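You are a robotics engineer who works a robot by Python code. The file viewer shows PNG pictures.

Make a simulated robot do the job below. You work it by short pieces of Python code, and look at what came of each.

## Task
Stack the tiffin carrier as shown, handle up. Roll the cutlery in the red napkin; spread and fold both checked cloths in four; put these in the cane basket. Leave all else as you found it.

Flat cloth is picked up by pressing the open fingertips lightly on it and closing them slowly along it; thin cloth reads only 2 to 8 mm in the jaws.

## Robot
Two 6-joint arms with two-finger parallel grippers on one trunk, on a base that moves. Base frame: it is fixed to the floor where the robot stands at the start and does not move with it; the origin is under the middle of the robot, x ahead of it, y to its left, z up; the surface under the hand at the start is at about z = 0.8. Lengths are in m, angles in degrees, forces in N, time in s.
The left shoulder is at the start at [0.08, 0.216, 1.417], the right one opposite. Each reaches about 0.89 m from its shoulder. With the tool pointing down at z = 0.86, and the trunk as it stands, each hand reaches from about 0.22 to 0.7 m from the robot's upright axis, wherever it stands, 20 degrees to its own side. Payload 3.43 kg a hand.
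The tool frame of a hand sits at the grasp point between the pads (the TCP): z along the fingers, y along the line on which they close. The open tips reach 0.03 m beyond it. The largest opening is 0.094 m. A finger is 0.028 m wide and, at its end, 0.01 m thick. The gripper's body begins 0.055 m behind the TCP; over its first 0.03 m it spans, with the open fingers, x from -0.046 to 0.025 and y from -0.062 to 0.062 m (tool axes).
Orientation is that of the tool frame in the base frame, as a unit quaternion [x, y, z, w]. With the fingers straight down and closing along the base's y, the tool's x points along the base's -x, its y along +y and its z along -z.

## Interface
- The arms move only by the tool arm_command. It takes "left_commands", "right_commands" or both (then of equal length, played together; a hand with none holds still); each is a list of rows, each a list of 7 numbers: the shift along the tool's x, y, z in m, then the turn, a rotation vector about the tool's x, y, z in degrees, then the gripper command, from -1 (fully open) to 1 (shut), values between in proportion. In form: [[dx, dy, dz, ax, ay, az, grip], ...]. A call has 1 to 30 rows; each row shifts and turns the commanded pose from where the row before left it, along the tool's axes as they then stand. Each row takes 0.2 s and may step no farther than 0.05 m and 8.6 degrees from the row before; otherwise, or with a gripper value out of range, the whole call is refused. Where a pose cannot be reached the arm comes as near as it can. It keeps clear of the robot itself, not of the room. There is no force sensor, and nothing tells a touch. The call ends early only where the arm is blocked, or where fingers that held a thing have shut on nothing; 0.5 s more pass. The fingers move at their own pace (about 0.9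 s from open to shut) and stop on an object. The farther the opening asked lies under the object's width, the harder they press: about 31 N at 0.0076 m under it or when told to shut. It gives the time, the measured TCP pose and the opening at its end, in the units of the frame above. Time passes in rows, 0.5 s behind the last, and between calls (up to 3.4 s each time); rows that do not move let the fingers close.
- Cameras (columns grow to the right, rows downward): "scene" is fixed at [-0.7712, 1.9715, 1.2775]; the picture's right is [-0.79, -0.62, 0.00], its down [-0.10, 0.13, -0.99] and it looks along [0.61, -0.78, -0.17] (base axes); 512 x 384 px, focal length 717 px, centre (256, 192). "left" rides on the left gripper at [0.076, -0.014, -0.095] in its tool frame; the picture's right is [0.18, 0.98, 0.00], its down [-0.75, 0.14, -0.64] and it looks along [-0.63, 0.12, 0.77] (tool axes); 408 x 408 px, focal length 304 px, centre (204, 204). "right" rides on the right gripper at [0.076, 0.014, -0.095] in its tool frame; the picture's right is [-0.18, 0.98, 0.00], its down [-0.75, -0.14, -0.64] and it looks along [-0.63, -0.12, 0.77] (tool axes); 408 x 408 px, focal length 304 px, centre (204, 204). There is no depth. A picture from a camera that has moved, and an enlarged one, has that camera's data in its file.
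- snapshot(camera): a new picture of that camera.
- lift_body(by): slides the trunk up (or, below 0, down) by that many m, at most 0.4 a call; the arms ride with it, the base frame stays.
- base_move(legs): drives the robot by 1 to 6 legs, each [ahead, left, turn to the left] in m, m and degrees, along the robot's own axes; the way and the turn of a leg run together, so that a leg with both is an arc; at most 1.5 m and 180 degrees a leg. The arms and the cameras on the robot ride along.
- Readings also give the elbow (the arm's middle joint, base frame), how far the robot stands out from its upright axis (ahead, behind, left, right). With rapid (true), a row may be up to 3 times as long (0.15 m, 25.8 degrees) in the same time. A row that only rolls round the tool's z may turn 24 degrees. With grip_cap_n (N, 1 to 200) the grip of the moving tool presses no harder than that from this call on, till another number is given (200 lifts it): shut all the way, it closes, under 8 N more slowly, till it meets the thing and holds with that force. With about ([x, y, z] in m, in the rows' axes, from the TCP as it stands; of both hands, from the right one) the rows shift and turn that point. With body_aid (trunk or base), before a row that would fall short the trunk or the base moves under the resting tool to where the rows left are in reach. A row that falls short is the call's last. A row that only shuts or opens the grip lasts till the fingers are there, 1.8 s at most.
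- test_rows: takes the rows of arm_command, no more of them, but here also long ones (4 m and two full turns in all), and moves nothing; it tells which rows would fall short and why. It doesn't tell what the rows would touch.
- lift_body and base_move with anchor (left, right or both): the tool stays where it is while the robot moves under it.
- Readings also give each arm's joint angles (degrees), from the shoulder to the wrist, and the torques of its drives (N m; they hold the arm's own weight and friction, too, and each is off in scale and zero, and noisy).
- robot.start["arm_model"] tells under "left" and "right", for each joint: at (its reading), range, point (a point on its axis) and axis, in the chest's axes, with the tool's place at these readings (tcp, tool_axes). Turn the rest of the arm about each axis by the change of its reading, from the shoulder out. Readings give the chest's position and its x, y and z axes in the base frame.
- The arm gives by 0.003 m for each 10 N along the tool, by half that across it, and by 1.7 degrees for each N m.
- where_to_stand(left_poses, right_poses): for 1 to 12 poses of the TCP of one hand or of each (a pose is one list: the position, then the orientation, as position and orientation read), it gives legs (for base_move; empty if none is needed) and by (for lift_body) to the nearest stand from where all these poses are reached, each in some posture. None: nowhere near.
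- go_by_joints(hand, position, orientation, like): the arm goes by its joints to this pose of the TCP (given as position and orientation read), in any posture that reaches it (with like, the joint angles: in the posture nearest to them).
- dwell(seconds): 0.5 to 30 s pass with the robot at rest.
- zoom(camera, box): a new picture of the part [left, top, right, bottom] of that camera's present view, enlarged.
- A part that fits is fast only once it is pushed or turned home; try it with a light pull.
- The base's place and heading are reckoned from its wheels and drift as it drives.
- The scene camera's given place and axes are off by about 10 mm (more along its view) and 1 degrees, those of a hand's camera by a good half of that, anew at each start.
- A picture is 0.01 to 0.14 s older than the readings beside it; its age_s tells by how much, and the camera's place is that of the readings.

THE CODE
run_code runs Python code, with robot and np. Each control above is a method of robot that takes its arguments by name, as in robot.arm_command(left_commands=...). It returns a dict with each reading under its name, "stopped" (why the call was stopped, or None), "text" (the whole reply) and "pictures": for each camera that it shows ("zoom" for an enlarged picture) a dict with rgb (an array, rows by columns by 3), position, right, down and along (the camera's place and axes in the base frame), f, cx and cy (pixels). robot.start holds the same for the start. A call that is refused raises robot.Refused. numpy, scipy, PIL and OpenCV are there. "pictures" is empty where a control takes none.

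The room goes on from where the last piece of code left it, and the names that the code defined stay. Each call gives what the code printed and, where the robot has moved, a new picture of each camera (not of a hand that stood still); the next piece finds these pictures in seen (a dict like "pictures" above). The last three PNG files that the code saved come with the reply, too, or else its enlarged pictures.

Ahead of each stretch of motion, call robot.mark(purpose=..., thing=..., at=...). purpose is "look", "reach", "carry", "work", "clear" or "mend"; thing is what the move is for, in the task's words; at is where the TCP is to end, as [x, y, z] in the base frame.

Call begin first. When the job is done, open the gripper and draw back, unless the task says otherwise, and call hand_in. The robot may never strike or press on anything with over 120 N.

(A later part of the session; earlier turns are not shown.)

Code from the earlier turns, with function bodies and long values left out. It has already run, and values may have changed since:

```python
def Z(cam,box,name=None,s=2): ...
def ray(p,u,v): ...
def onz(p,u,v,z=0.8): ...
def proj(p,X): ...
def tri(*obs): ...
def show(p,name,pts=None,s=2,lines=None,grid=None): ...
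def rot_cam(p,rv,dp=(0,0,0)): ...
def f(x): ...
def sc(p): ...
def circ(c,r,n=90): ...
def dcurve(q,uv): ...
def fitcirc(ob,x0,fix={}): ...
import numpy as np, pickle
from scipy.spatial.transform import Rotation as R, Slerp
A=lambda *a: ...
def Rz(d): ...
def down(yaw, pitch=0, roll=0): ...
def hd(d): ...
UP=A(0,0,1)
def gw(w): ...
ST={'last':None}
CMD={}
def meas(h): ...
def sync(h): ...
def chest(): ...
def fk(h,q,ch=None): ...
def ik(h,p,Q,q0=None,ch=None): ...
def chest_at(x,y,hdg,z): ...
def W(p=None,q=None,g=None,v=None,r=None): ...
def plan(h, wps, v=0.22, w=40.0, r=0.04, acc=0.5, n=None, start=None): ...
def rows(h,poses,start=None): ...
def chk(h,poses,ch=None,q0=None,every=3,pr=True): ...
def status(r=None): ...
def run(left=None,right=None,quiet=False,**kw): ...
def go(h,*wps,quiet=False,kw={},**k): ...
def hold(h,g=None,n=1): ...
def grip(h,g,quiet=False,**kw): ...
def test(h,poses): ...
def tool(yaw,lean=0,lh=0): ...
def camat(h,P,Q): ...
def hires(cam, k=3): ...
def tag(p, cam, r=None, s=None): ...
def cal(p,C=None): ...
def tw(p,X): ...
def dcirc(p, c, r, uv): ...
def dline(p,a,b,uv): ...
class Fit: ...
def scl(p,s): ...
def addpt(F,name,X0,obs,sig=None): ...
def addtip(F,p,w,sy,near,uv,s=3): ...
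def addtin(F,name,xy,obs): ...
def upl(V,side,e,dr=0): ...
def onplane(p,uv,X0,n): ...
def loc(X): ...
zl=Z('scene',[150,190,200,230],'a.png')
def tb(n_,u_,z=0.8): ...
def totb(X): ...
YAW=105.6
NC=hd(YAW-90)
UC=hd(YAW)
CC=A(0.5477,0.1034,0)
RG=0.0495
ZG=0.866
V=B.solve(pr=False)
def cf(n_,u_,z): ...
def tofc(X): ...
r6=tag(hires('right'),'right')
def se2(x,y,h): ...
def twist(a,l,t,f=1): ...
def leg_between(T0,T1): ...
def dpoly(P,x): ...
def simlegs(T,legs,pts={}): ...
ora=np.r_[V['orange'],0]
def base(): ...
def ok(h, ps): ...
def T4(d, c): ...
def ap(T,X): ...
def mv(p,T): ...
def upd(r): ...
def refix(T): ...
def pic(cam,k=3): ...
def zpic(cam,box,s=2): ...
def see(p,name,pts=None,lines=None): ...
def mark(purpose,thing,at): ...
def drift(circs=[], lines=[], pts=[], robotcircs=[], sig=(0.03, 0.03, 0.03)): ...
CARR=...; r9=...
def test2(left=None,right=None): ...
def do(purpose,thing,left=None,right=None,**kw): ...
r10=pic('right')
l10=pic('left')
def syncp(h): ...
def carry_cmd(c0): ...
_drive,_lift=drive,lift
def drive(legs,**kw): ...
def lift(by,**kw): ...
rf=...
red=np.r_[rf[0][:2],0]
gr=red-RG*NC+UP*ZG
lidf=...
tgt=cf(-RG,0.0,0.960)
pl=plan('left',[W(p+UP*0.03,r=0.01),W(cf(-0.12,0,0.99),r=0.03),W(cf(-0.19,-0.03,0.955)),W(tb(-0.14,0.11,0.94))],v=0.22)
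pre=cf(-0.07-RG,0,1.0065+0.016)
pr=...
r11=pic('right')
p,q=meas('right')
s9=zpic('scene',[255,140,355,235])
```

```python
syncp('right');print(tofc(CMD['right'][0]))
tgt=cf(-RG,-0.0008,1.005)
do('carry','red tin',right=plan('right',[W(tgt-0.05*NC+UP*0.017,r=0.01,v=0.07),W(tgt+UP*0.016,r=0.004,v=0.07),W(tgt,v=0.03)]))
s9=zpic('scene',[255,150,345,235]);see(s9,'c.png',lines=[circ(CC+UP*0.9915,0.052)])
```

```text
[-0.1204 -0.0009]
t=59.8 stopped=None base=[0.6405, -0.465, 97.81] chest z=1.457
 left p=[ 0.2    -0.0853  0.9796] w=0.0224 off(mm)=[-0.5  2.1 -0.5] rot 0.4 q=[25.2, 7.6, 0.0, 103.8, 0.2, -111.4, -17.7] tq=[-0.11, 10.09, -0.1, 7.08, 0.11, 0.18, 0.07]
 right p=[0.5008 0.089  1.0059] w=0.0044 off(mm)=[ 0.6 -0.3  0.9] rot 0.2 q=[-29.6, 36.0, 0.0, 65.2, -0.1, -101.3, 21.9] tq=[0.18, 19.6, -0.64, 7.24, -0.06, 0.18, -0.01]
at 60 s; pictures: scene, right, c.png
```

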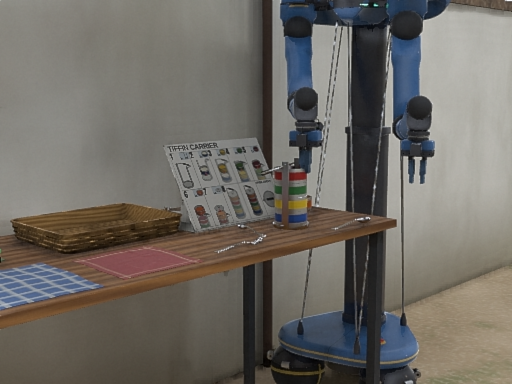

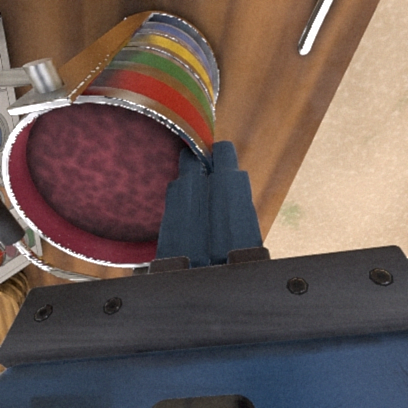

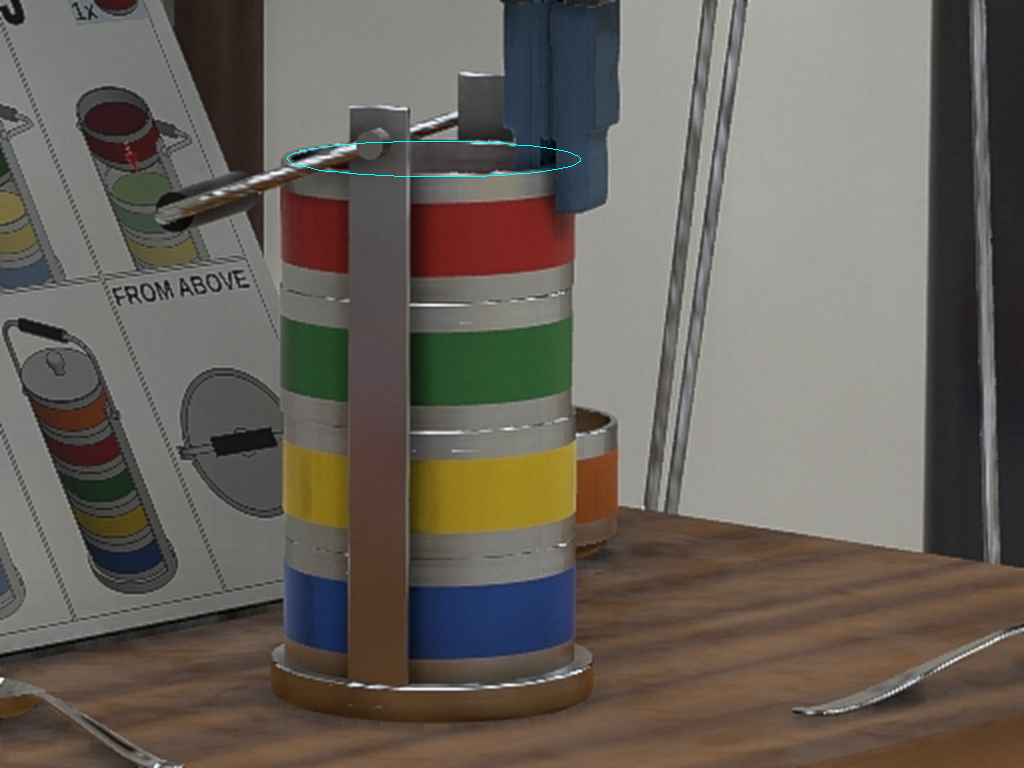

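```python
mark('clear','red tin',cf(-0.10,-0.02,1.04));grip('right',gw(0.022),quiet=True)
p=CMD['right'][0];go_=ora-RG*NC+UP*ZG
pr=plan('right',[W(p+UP*0.034,r=0.01),W(cf(-0.10,-0.02,1.04),r=0.03),W(tb(0.13,0.17,0.99),r=0.08),W(go_+UP*0.045,r=0.02),W(go_+UP*0.028)],v=0.24)
do('reach','orange tin',right=pr)
r12=pic('right');see(r12,'a.png',lines=[circ(ora+UP*0.8509,0.0515)])
```

```text
t=63.4 stopped=None base=[0.6405, -0.465, 97.81] chest z=1.457
 left p=[ 0.1997 -0.0852  0.9794] w=0.0224 off(mm)=[-0.8  2.2 -0.7] rot 0.4 q=[25.2, 7.6, 0.0, 103.8, 0.2, -111.4, -17.7] tq=[-0.12, 9.64, -0.27, 7.2, 0.09, 0.18, 0.07]
 right p=[ 0.6495 -0.1587  0.8929] w=0.0224 off(mm)=[ 1.4  0.2 -1.1] rot 0.2 q=[-36.4, -12.7, 0.0, 109.8, 0.0, -97.2, 28.7] tq=[-0.17, 5.46, -1.39, 7.49, -0.13, 0.06, -0.03]
at 63 s; pictures: scene, right, a.png
```

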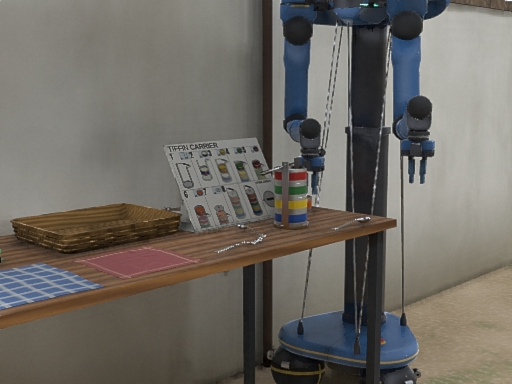

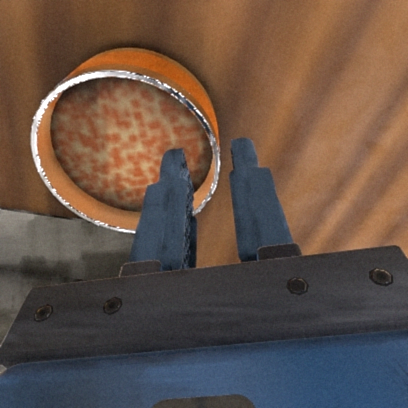

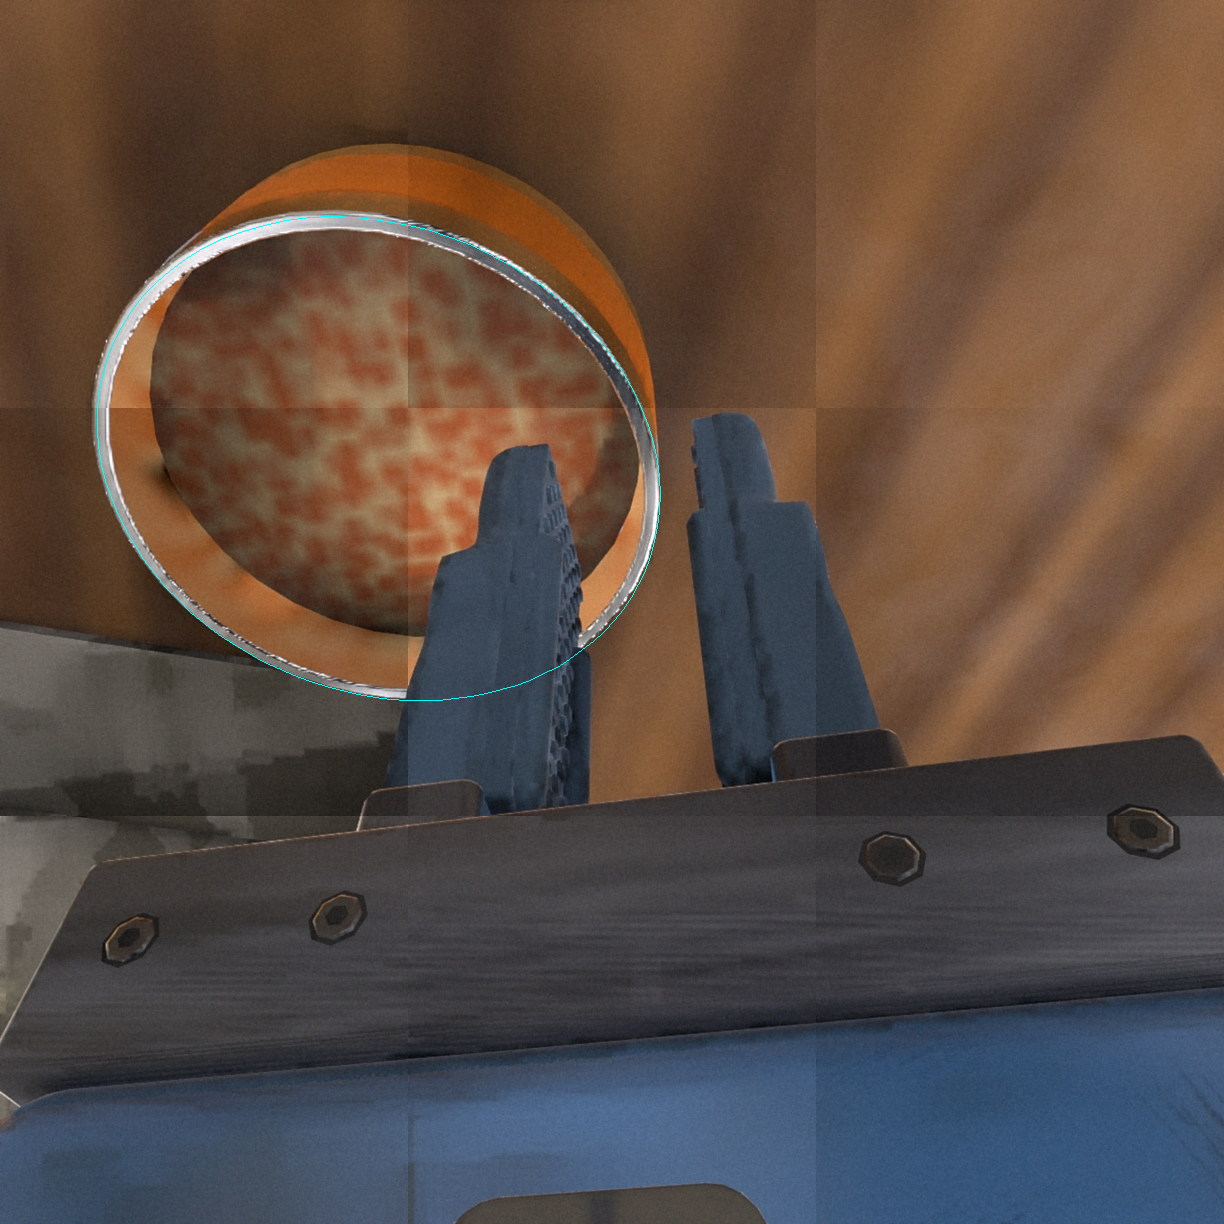

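```python
syncp('right');g2=go_+0.0005*NC-0.0005*UC
ps=plan('right',[W(g2)],v=0.08);do('reach','orange tin',right=ps+[(ps[-1][0],ps[-1][1],1.0)])
pre=cf(-0.07-RG,0,1.0515+0.016)
pr=plan('right',[W(g2+UP*0.05,r=0.025),W(tb(0.11,0.14,1.01),r=0.08),W(cf(-0.09-RG,-0.02,1.067),r=0.02),W(pre)],v=0.22)
do('carry','orange tin',right=pr)
r13=pic('right');p,q=meas('right');print(tofc(p))
see(r13,'a.png',lines=[circ(p+q.apply([0,-RG,0.015]),0.0515),circ(CC+UP*0.9915,0.0515)]+CARR)
s9=zpic('scene',[255,130,365,235]);see(s9,'c.png',lines=[circ(p+q.apply([0,-RG,0.015]),0.052),circ(CC+UP*0.9915,0.052)])
```

```text
t=65.3 stopped=None base=[0.6405, -0.465, 97.81] chest z=1.457
 left p=[ 0.2001 -0.0854  0.9796] w=0.0224 off(mm)=[-0.4  2.  -0.5] rot 0.4 q=[25.2, 7.6, 0.0, 103.8, 0.2, -111.4, -17.7] tq=[0.11, 10.12, -0.43, 7.06, 0.14, 0.16, 0.09]
 right p=[ 0.6485 -0.1597  0.8663] w=0.0044 off(mm)=[-0.2 -0.4  0.3] rot 0.3 q=[-36.7, -12.5, 0.0, 104.8, 0.0, -92.5, 29.0] tq=[0.05, 6.45, -0.4, 7.45, -0.03, 0.13, -0.11]
t=68.3 stopped=None base=[0.6405, -0.465, 97.81] chest z=1.457
 left p=[ 0.2003 -0.0852  0.9796] w=0.0224 off(mm)=[-0.2  2.2 -0.5] rot 0.4 q=[25.2, 7.6, 0.0, 103.8, 0.2, -111.4, -17.7] tq=[-0.07, 10.44, -0.14, 6.92, 0.15, 0.14, 0.01]
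 right p=[0.4318 0.0703 1.0686] w=0.0044 off(mm)=[-0.8 -1.   1.1] rot 0.0 q=[-36.0, 43.7, 0.0, 62.5, 0.2, -106.3, 28.3] tq=[-0.87, 23.03, -1.13, 7.98, -0.23, 0.09, 0.07]
[-0.1205 -0.0007]
at 68 s; pictures: scene, right, a.png, c.png
```

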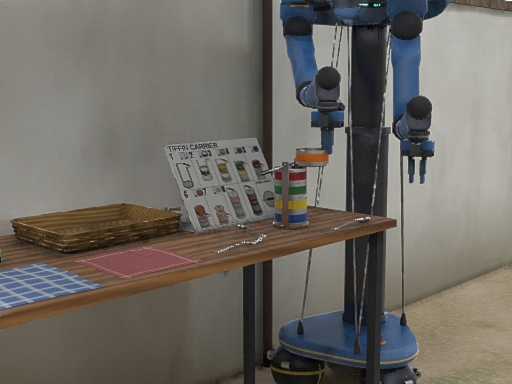

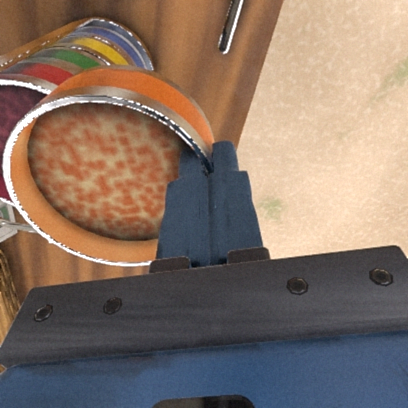

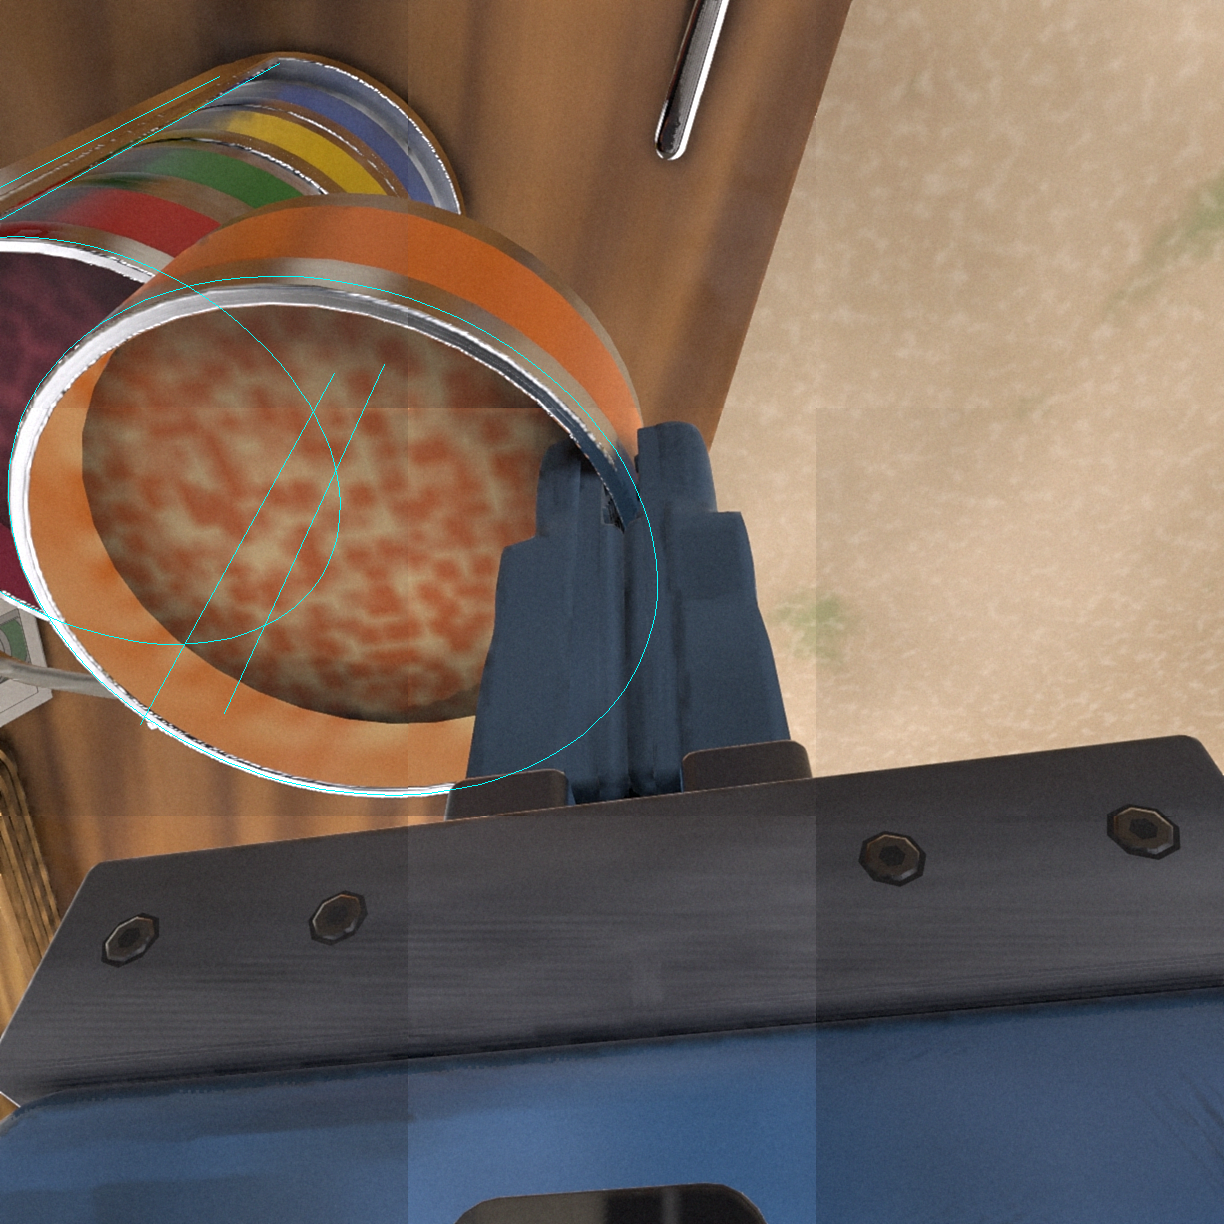

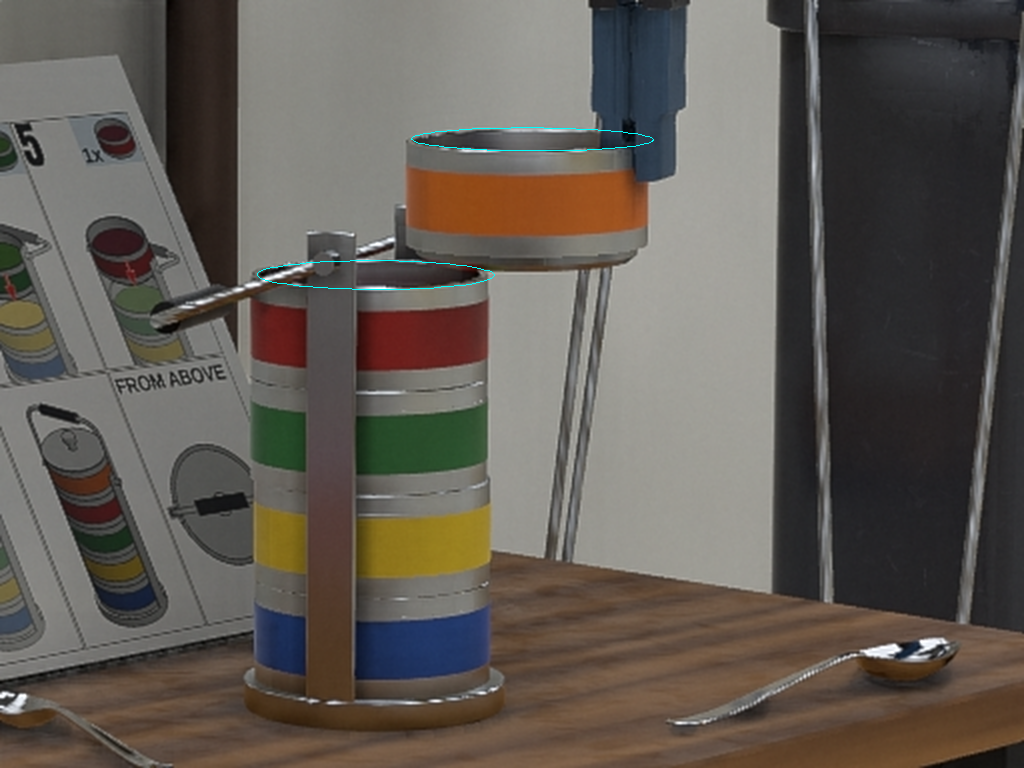

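```python
syncp('right')
tgt=cf(-RG,-0.001,1.050)
do('carry','orange tin',right=plan('right',[W(tgt-0.05*NC+UP*0.017,r=0.01,v=0.07),W(tgt+UP*0.016,r=0.004,v=0.07),W(tgt,v=0.03)]))
s9=zpic('scene',[255,140,345,235]);see(s9,'c.png',lines=[circ(CC+UP*1.0365,0.052)])
zl_=scl(tag(zl,'scene'),2);lid=np.r_[lidf[0][:2],0]
vd=lid-cal(zl_)['position'];vd[2]=0;vd/=np.linalg.norm(vd)
for uv in [(360,328),(301,330),(421,330),(360,380),(520,402)]: print(onplane(cal(zl_),uv,lid,vd))
```

```text
t=70.4 stopped=None base=[0.6405, -0.465, 97.81] chest z=1.458
 left p=[ 0.2001 -0.0857  0.9798] w=0.0224 off(mm)=[-0.4  1.7 -0.3] rot 0.4 q=[25.2, 7.6, 0.0, 103.8, 0.2, -111.4, -17.7] tq=[0.2, 9.78, -0.15, 6.58, 0.11, 0.23, 0.04]
 right p=[0.4995 0.089  1.0521] w=0.0044 off(mm)=[-0.8 -0.1  2.1] rot 0.3 q=[-29.7, 37.4, 0.0, 71.0, -0.2, -108.5, 22.0] tq=[0.29, 20.01, -0.4, 6.65, -0.07, -0.01, -0.09]
[1.0014 0.2144 0.8295]
[1.009  0.222  0.8294]
[0.9936 0.2066 0.8289]
[1.0016 0.2145 0.8198]
[0.9811 0.194  0.815 ]
at 70 s; pictures: scene, right, c.png
```

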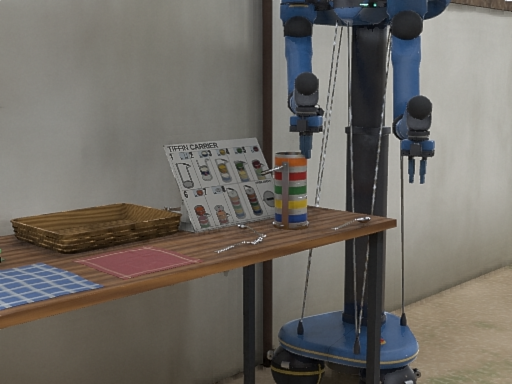

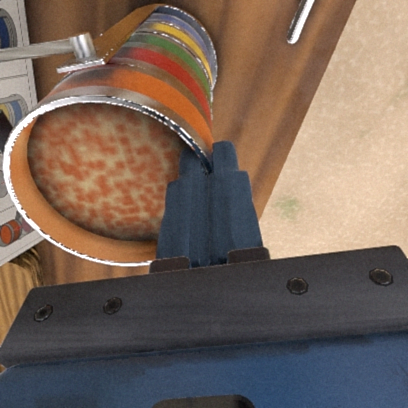

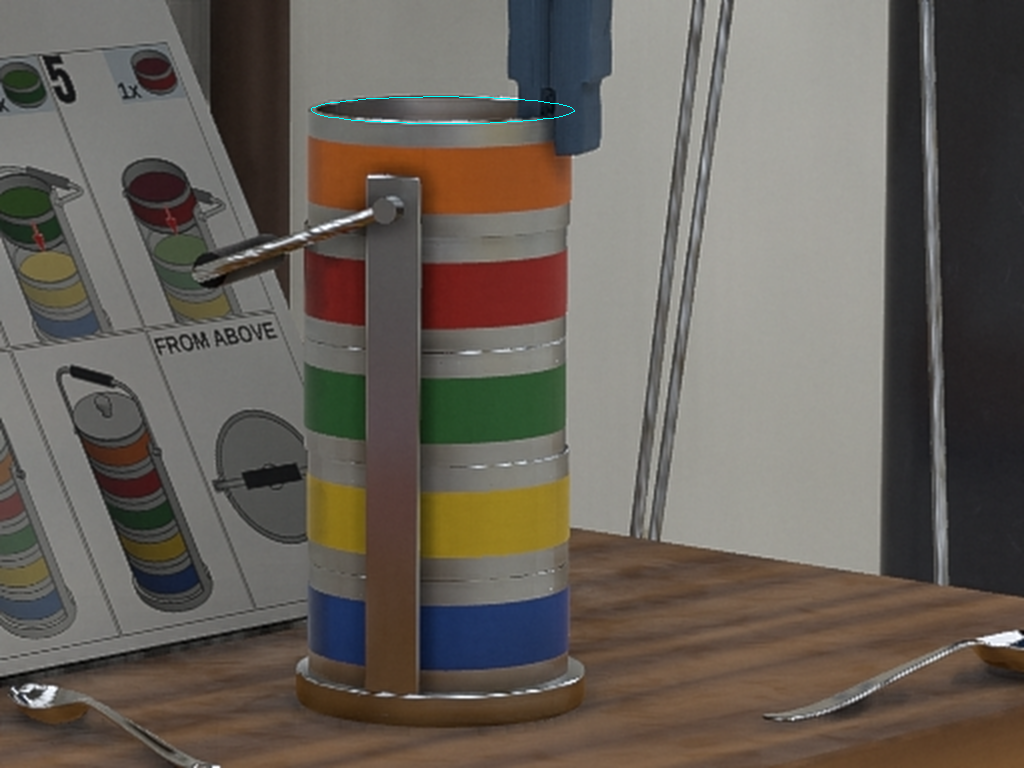

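```python
mark('clear','orange tin',cf(-0.10,-0.02,1.08));grip('right',gw(0.022),quiet=True)
p=CMD['right'][0];QL=down(76,20);dl=QL.apply([0,0,1]);knob=A(1.001,0.214,0.825);gl=knob-0.022*dl
pr=plan('right',[W(p+UP*0.028,r=0.008),W(cf(-0.10,-0.02,1.078),r=0.02),W(tb(0.11,0.15,1.0),r=0.08),W(tb(0.36,0.10,0.95),down(95)),W(tb(0.555,0.135,0.93),down(85),r=0.05),W(tb(0.60,0.33,0.91),down(78,10),g=gw(0.04)),W(gl-0.04*dl,QL,g=gw(0.044))],v=0.24)
print(len(pr));do('reach','lid',right=pr)
r14=pic('right');see(r14,'a.png',lines=[circ(knob+UP*0.0045,0.011),circ(knob-UP*0.016,0.052)])
s9=zpic('scene',[140,165,220,225]);see(s9,'c.png')
```

```text
25
t=77.3 stopped=None base=[0.6405, -0.465, 97.81] chest z=1.457
 left p=[ 0.2001 -0.0855  0.9796] w=0.0224 off(mm)=[-0.4  1.9 -0.5] rot 0.4 q=[25.2, 7.6, 0.0, 103.8, 0.2, -111.4, -17.7] tq=[0.01, 10.09, -0.18, 7.45, 0.12, 0.14, 0.06]
 right p=[0.9953 0.1944 0.8858] w=0.0442 off(mm)=[-0.6  1.   2.5] rot 0.4 q=[23.6, 25.3, 0.0, 59.2, 0.5, -64.4, -2.1] tq=[0.13, 17.0, -0.25, 7.8, -0.01, 0.59, 0.02]
at 77 s; pictures: scene, right, a.png, c.png
```

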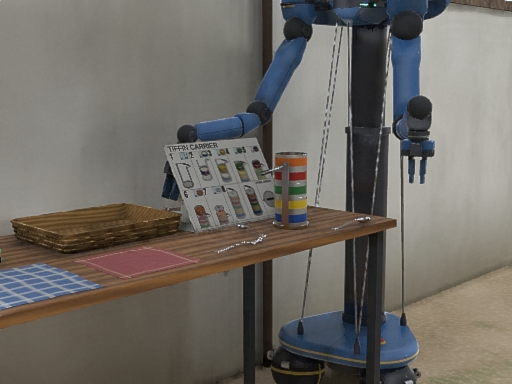

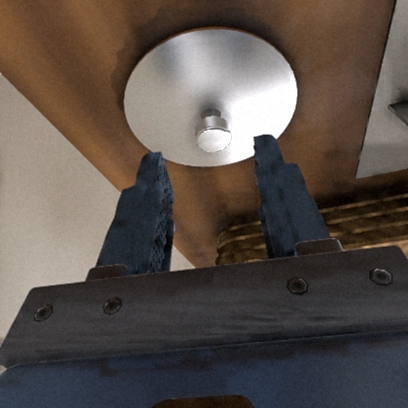

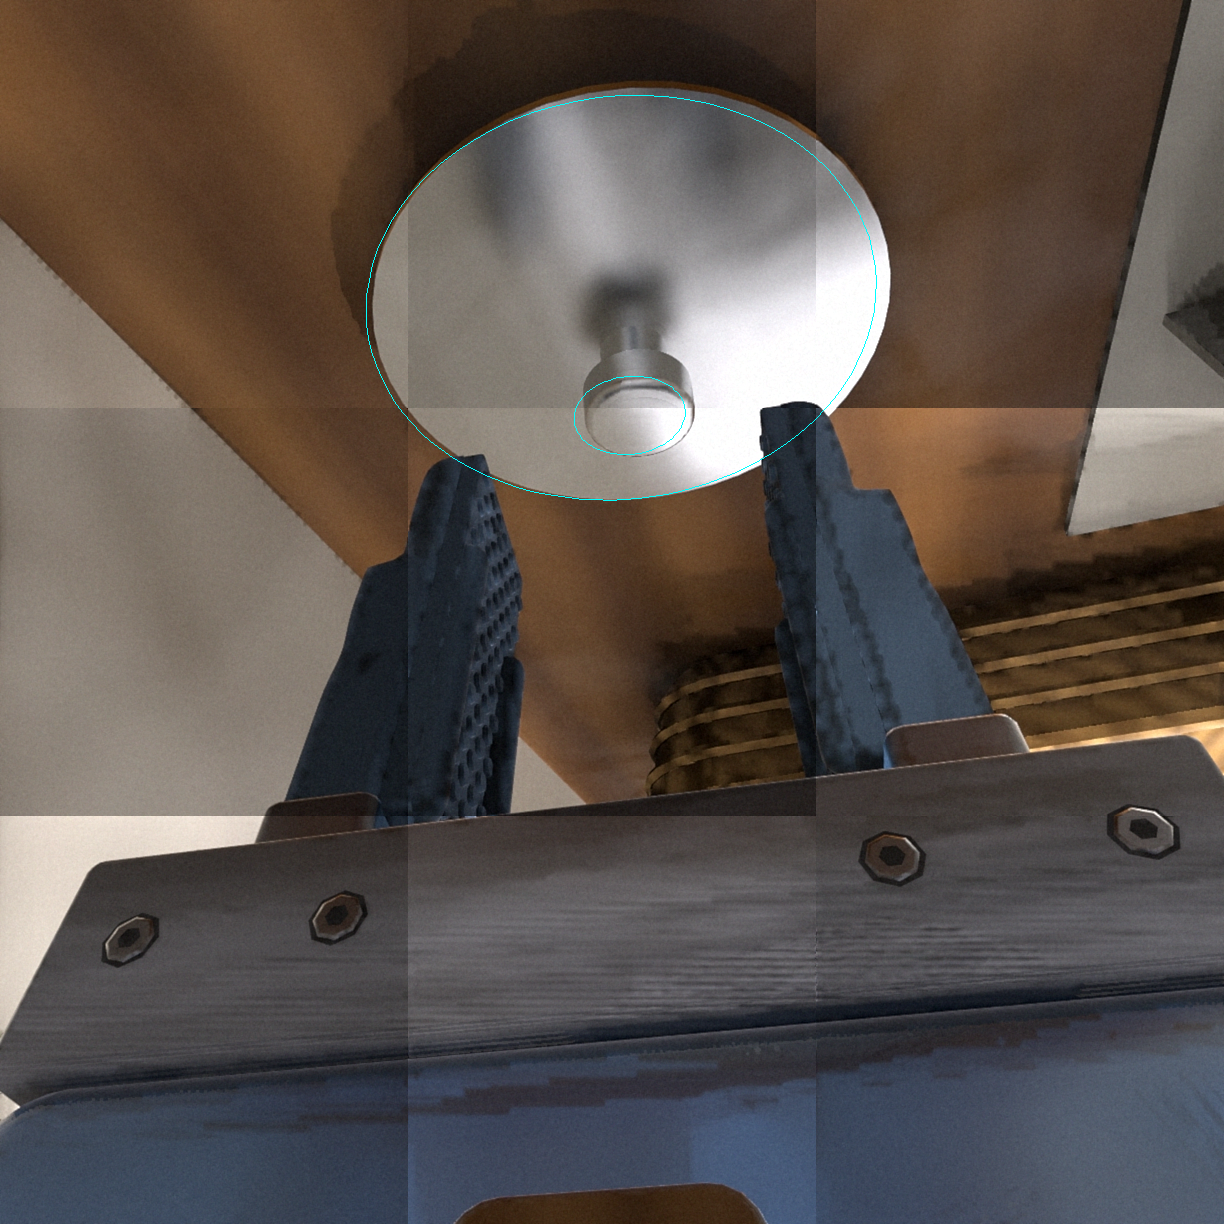

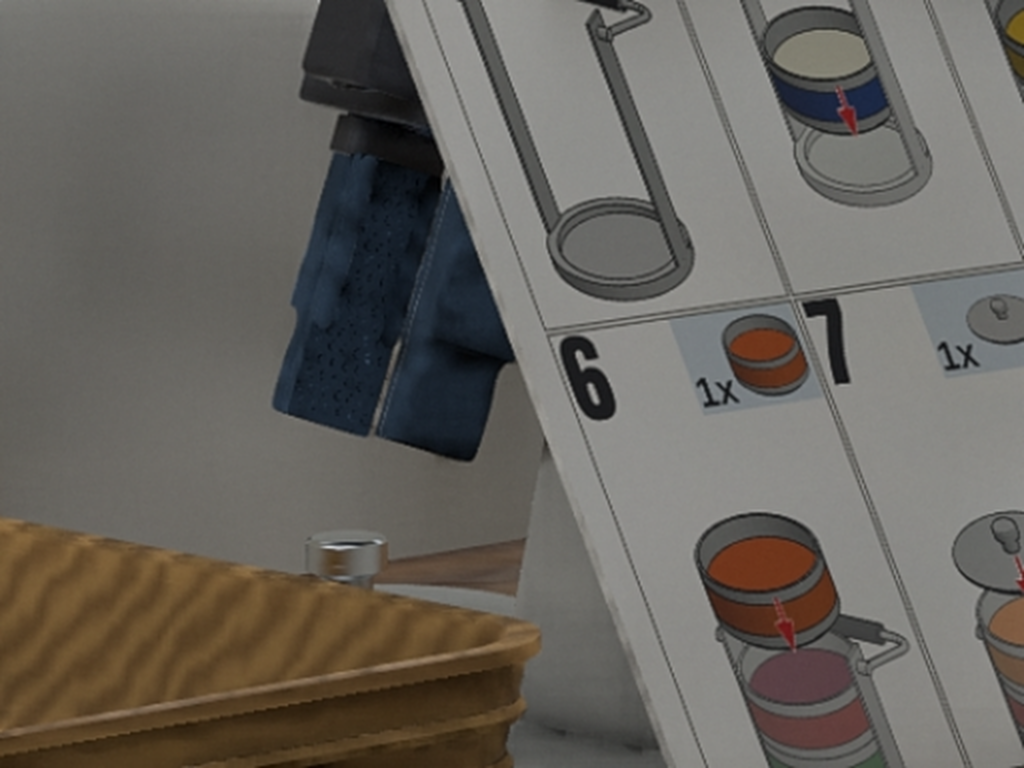

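```python
syncp('right')
LP=[(373,300),(400,212),(470,138),(560,97),(650,87),(760,110),(850,175),(890,280),(860,375),(700,485),(600,499),(510,487),(420,430)]
lf=fitcirc([(cal(r14),LP,1)],[1,0.214,0.809,0.052],{2:0.809});print(lf)
knob=np.r_[lf[0][:2],0.825];gl=knob-0.022*dl
ps=plan('right',[W(gl)],v=0.08);do('reach','lid',right=ps+[(ps[-1][0],ps[-1][1],1.0)],grip_cap_n=20)
p,q=meas('right');lid_t=q.inv().apply(np.r_[lf[0][:2],0.809]-p);print(lid_t)
QC=down(122,20)
def lidpose(c,Q): return W(c-Q.apply(lid_t),Q)
def LW(c,Q,**k): w=lidpose(A(c),Q);w.update(k);return w
over=CC+0.001*NC+UP*(1.0365+0.003+0.022)
pr=plan('right',[LW(knob*[1,1,0]+UP*0.85,QL,r=0.025),LW(tb(0.60,0.30,0.87),down(78,20)),LW(tb(0.56,0.11,0.90),down(85,20),r=0.05),LW(tb(0.34,0.10,0.96),down(105,20)),LW(tb(0.14,0.20,1.065),QC,r=0.05),LW(over,QC)],v=0.22)
print(len(pr));chk('right',pr,every=2);print(test2(right=pr))
```

```text
(array([0.9994, 0.2141, 0.809 , 0.0527]), np.float64(1.8370731477060103))
t=79.9 stopped=None base=[0.6405, -0.465, 97.81] chest z=1.457
 left p=[ 0.2001 -0.0855  0.9797] w=0.0224 off(mm)=[-0.4  1.9 -0.4] rot 0.4 q=[25.2, 7.6, 0.0, 103.8, 0.2, -111.4, -17.7] tq=[0.2, 9.79, -0.35, 7.17, 0.09, 0.13, 0.06]
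 right p=[0.9978 0.2073 0.8448] w=0.0207 off(mm)=[ 0.3  0.5 -0.9] rot 0.3 q=[23.5, 31.9, 0.0, 40.4, 0.6, -52.1, -2.2] tq=[0.18, 18.14, -0.93, 7.38, -0.04, 0.55, -0.08]
[0.0057 0.0002 0.036 ]
27
right 0 [0.998 0.207 0.858] [ 24.  30.   0.  46.   1. -56.  -2.] err 0.0
right 2 [0.989 0.163 0.89 ] [ 24.  19.   0.  70.   1. -69.  -3.] err 0.0
right 4 [0.972 0.081 0.898] [ 25.   5.   0.  91.   2. -75.  -5.] err 0.0
right 6 [ 0.953 -0.002  0.908] [ 27.  -9.   0. 106.   2. -78.  -7.] err 0.0
right 8 [ 0.927 -0.081  0.92 ] [ 28. -22.   0. 120.   4. -78. -11.] err 0.0
right 10 [ 0.897 -0.155  0.934] [ 28. -35.   0. 129.   5. -75. -15.] err 0.0
right 12 [ 0.83  -0.172  0.954] [  3. -40.   0. 135.  -2. -75.   5.] err 0.0
right 14 [ 0.749 -0.166  0.976] [-27. -34.   0. 136.  -9. -85.  25.] err 0.0
right 16 [ 0.671 -0.153  1.001] [-40. -22.   0. 135. -11. -95.  30.] err 0.0
right 18 [ 0.606 -0.112  1.037] [ -42.   -8.    0.  130.  -10. -104.   24.] err 0.0
right 20 [ 0.542 -0.07   1.073] [ -42.    6.    0.  121.   -8. -109.   19.] err 0.0
right 22 [ 0.506 -0.017  1.098] [ -39.   17.    0.  112.   -5. -109.   13.] err 0.0
right 24 [0.535 0.059 1.098] [ -29.   22.    0.  104.   -2. -106.    4.] err 0.0
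right 26 [0.553 0.098 1.097] [ -25.   25.    0.   99.   -0. -104.    1.] err 0.0
right hand would fall short: row 9, 10, 11, 12 (row 9: the arm would meet the robot's body; short by 0.016 m and 1.0 degrees; another posture of the arm reaches the last pose; with body_aid the robot looks for a place from which the rows are in reach)
False
at 80 s; pictures: scene, right
```

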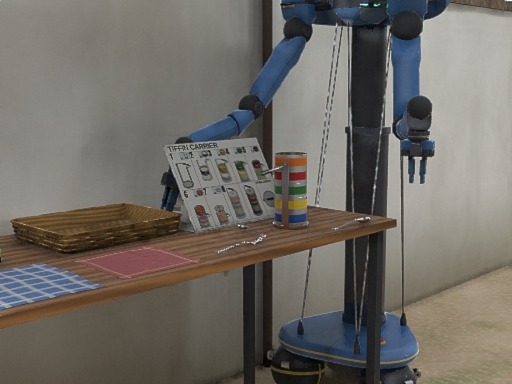

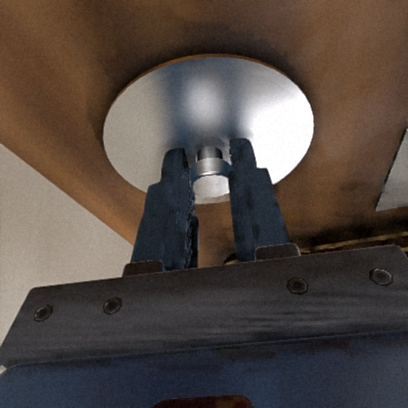

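```python
pr=plan('right',[LW(tb(0.612,0.49,0.88),QL,r=0.03),LW(tb(0.585,0.46,1.115),down(82,28),r=0.06),LW(tb(0.36,0.41,1.12),down(104,30)),LW(over+UP*0.03,QC,r=0.03),LW(over-UP*0.008,QC)],v=0.22)
print(len(pr))
def armpts(h,ps,ch=None):
    q=None;out=[]
    for p_,Q_,g_ in ps:
        q,e=ik(h,p_,Q_,q,ch);J=fk(h,q,ch)[2];out.append((q,J[1],J[3],J[5],p_,Q_))
    return out
def segd(a,b,c,d):
    t=np.linspace(0,1,25)[:,None];return np.linalg.norm((a+(b-a)*t)[:,None]-(c+(d-c)*t)[None],axis=2).min()
sa,sb=tb(0.467,0.208,1.066),tb(0.467,0.628,1.066)
print([(round(segd(e_,w_,sa,sb),2),round(segd(p_+Q_.apply(lid_t),p_+Q_.apply(lid_t),sa,sb),2),int(q_[5])) for q_,s_,e_,w_,p_,Q_ in armpts('right',pr)])
do('carry','lid',right=pr)
r15=pic('right');p,q=meas('right');see(r15,'a.png',lines=[circ(p+q.apply(lid_t),0.0527),circ(CC+UP*1.0365,0.052)])
s9=zpic('scene',[255,125,335,185]);see(s9,'c.png',lines=[circ(p+q.apply(lid_t),0.0527),circ(CC+UP*1.0365,0.052)])
```

```text
20
[(np.float64(0.12), np.float64(0.29), -56), (np.float64(0.12), np.float64(0.26), -64), (np.float64(0.12), np.float64(0.22), -72), (np.float64(0.13), np.float64(0.19), -79), (np.float64(0.13), np.float64(0.16), -85), (np.float64(0.14), np.float64(0.14), -91), (np.float64(0.15), np.float64(0.12), -97), (np.float64(0.15), np.float64(0.11), -102), (np.float64(0.15), np.float64(0.1), -105), (np.float64(0.14), np.float64(0.07), -106), (np.float64(0.14), np.float64(0.05), -106), (np.float64(0.14), np.float64(0.07), -106), (np.float64(0.14), np.float64(0.1), -106), (np.float64(0.14), np.float64(0.13), -106), (np.float64(0.15), np.float64(0.17), -107), (np.float64(0.15), np.float64(0.2), -108), (np.float64(0.16), np.float64(0.24), -108), (np.float64(0.17), np.float64(0.28), -108), (np.float64(0.17), np.float64(0.28), -104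), (np.float64(0.17), np.float64(0.28), -102)]
t=84.4 stopped=None base=[0.6405, -0.465, 97.81] chest z=1.457
 left p=[ 0.2004 -0.0853  0.9797] w=0.0224 off(mm)=[-0.1  2.1 -0.4] rot 0.4 q=[25.2, 7.6, 0.0, 103.8, 0.2, -111.4, -17.7] tq=[0.08, 10.15, -0.27, 7.04, 0.09, 0.14, 0.07]
 right p=[0.5522 0.0963 1.0869] w=0.0207 off(mm)=[-0.3 -1.6 -2.4] rot 0.3 q=[-24.9, 23.7, 0.0, 98.8, -0.3, -102.4, 0.5] tq=[-0.5, 16.88, -1.39, 7.57, -0.13, 0.66, 0.03]
at 84 s; pictures: scene, right, a.png, c.png
```

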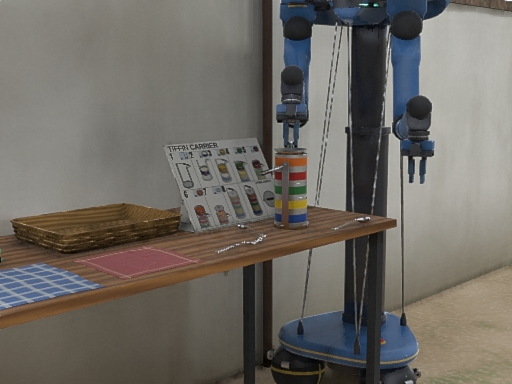

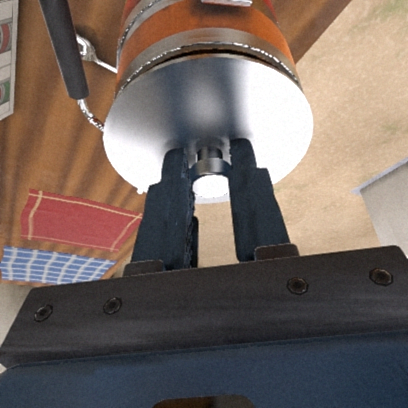

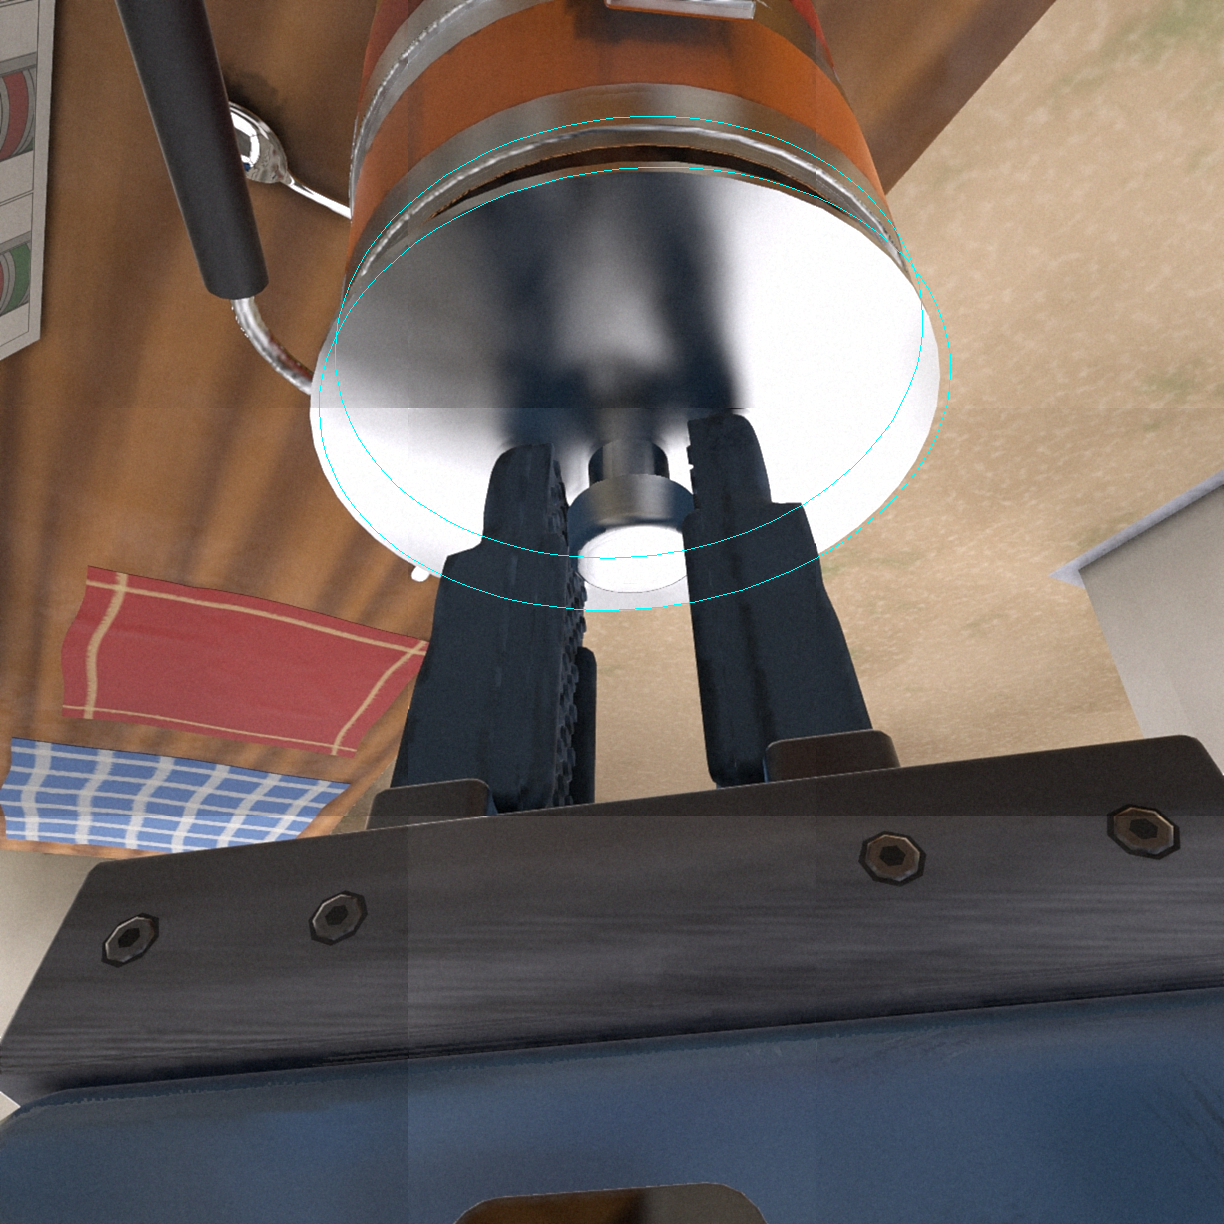

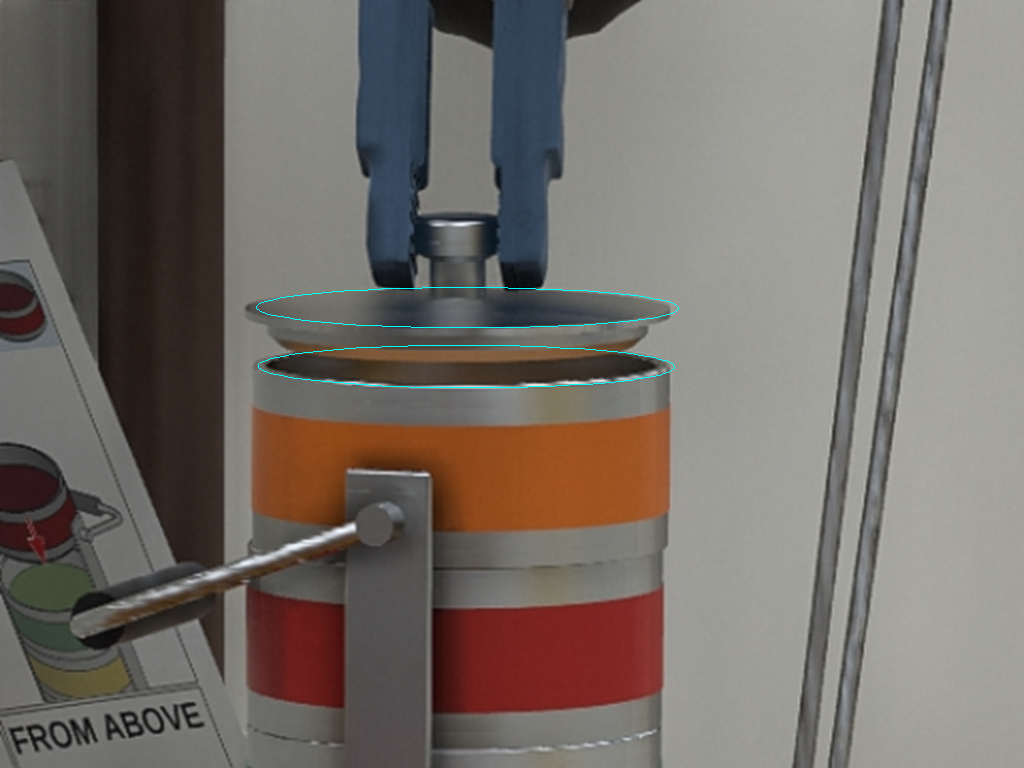

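```python
syncp('right');p,q=meas('right');print(p+q.apply(lid_t),tofc(p+q.apply(lid_t)))
t1=p+0.002*UC-0.001*NC;dz=1.0385-(p+q.apply(lid_t))[2]
do('carry','lid',right=plan('right',[W(t1+UP*dz*0.3,r=0.003),W(t1+UP*dz)],v=0.03))
s9=zpic('scene',[255,125,335,185]);see(s9,'c.png')
# handle bar from the last hand picture and the scene picture
F=Fit();F.var('h',[np.radians(-20),0.09,0.007],[0.3,0.02,0.003])
def bar(th,r_): c=cf(r_*np.cos(th),0,1.004+r_*np.sin(th));return c-0.03*UC,c+0.03*UC
def cyl(p,a,b,rad,uv):
    o=A(p['position']);t=(b-a)/np.linalg.norm(b-a);out=[]
    for x in uv:
        d=ray(p,*x)[1];nn=np.cross(d,t);nn/=np.linalg.norm(nn);out.append((abs((a-o)@nn)-rad)/0.0004)
    return out
F.add('r',lambda V:cyl(cal(r15),*bar(V['h'][0],V['h'][1]),V['h'][2],[(115,0),(205,285),(202,0),(268,280)]))
F.add('s',lambda V:cyl(cal(s9),*bar(V['h'][0],V['h'][1]),V['h'][2],[(110,588),(180,562),(130,643),(200,617)]))
VH=F.solve();TH0,RH=np.degrees(VH['h'][0]),VH['h'][1];print(TH0,RH)
def hpose(th,roll,pitch=20,back=0.0,u_=0.0):
    Q=R.from_rotvec(UC*np.radians(roll))*down(YAW,pitch);b=cf(RH*np.cos(np.radians(th)),u_,1.004+RH*np.sin(np.radians(th)))
    return b-(0.021+back)*Q.apply([0,0,1]),Q
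for h in ('right','left'):
  for cz in (1.457,1.50):
    ch=(chest()[0]*[1,1,0]+UP*cz,chest()[1])
    for th,ro,pi in [(TH0,25,0),(TH0,25,15),(20,30,15),(50,25,15),(90,0,15),(90,0,25)]:
        P_,Q_=hpose(th,ro,pi);q_,e=ik(h,P_,Q_,[0,20,0,90,0,-100,0],ch);J=fk(h,q_,ch)[2]
        print(h,cz,th,ro,pi,q_.round(0),round(e,1),'sheet %.3f'%segd(J[3],J[5],sa,sb),totb(J[5]).round(2))
```

```text
[0.5483 0.1022 1.0511] [ 0.0003 -0.0013]
t=85.3 stopped=None base=[0.6405, -0.465, 97.81] chest z=1.457
 left p=[ 0.2    -0.0855  0.9797] w=0.0224 off(mm)=[-0.5  1.9 -0.4] rot 0.4 q=[25.2, 7.6, 0.0, 103.8, 0.2, -111.4, -17.7] tq=[0.15, 10.06, -0.34, 6.97, 0.13, 0.17, 0.06]
 right p=[0.5505 0.0978 1.0756] w=0.0207 off(mm)=[-0.2 -0.2  1.3] rot 0.3 q=[-24.9, 23.2, 0.0, 97.3, -0.4, -100.3, 0.5] tq=[-0.75, 16.22, -1.07, 6.76, -0.08, 0.41, 0.06]
h [-0.3552  0.0911  0.0073] +- [0.0026 0.0003 0.0002]
{'r': 0.6, 's': 1.1}
-20.353724442381388 0.09105727939132258
right 1.457 -20.353724442381388 25 0 [  -5.   28.    0.   72.   25. -101.    2.] 0.0 sheet 0.104 [0.35 0.41 1.18]
right 1.457 -20.353724442381388 25 15 [ -5.  18.   0.  87.  25. -89.   4.] 0.0 sheet 0.089 [0.37 0.35 1.17]
right 1.457 20 30 15 [ -3.  20.   0.  94.  30. -98.   8.] 0.0 sheet 0.105 [0.38 0.36 1.22]
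right 1.457 50 25 15 [  -9.   23.    0.   99.   24. -103.   14.] 0.0 sheet 0.128 [0.34 0.34 1.27]
right 1.457 90 0 15 [ -27.   29.    0.   96.   -5. -111.   17.] 0.0 sheet 0.179 [0.2  0.29 1.31]
right 1.457 90 0 25 [ -28.   24.    0.  103.   -9. -103.   17.] 0.0 sheet 0.182 [0.22 0.25 1.3 ]
right 1.5 -20.353724442381388 25 0 [ -5.  28.   0.  65.  25. -94.  -1.] 0.0 sheet 0.132 [0.35 0.41 1.18]
right 1.5 -20.353724442381388 25 15 [ -5.  18.   0.  80.  25. -83.   1.] 0.0 sheet 0.110 [0.37 0.35 1.17]
right 1.5 20 30 15 [ -3.  19.   0.  88.  30. -92.   5.] 0.0 sheet 0.130 [0.38 0.36 1.22]
right 1.5 50 25 15 [ -9.  20.   0.  94.  24. -97.  11.] 0.0 sheet 0.153 [0.34 0.34 1.27]
right 1.5 90 0 15 [ -27.   26.    0.   92.   -5. -105.   17.] 0.0 sheet 0.202 [0.2  0.29 1.31]
right 1.5 90 0 25 [-28.  21.   0.  99.  -9. -96.  18.] 0.0 sheet 0.203 [0.22 0.25 1.3 ]
left 1.457 -20.353724442381388 25 0 [-36.  61.   0.  12. -18. -88.  46.] 12.8 sheet 0.172 [0.34 0.39 1.18]
left 1.457 -20.353724442381388 25 15 [-40.  47.   0.  38. -28. -93.  45.] 0.0 sheet 0.143 [0.37 0.35 1.17]
left 1.457 20 30 15 [ -41.   49.    0.   44.  -32. -104.   40.] 0.0 sheet 0.178 [0.38 0.36 1.22]
left 1.457 50 25 15 [ -38.   42.    0.   66.  -30. -112.   32.] 0.0 sheet 0.240 [0.34 0.34 1.27]
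left 1.457 90 0 15 [ -26.   29.    0.   97.   -9. -113.   29.] 0.0 sheet 0.340 [0.2  0.29 1.31]
left 1.457 90 0 25 [ -28.   24.    0.  103.  -15. -105.   29.] 0.0 sheet 0.328 [0.22 0.25 1.3 ]
left 1.5 -20.353724442381388 25 0 [-36.  57.   0.  12. -18. -82.  47.] 24.7 sheet 0.182 [0.34 0.38 1.19]
left 1.5 -20.353724442381388 25 15 [-40.  55.   0.  12. -28. -77.  53.] 2.0 sheet 0.145 [0.37 0.35 1.17]
left 1.5 20 30 15 [-41.  51.   0.  32. -31. -95.  45.] 0.0 sheet 0.178 [0.38 0.36 1.22]
left 1.5 50 25 15 [ -38.   41.    0.   60.  -29. -106.   36.] 0.0 sheet 0.240 [0.34 0.34 1.27]
left 1.5 90 0 15 [ -26.   26.    0.   93.   -9. -107.   30.] 0.0 sheet 0.349 [0.2  0.29 1.31]
left 1.5 90 0 25 [-28.  21.   0.  99. -15. -99.  31.] 0.0 sheet 0.335 [0.22 0.25 1.3 ]
at 85 s; pictures: scene, right, c.png
```

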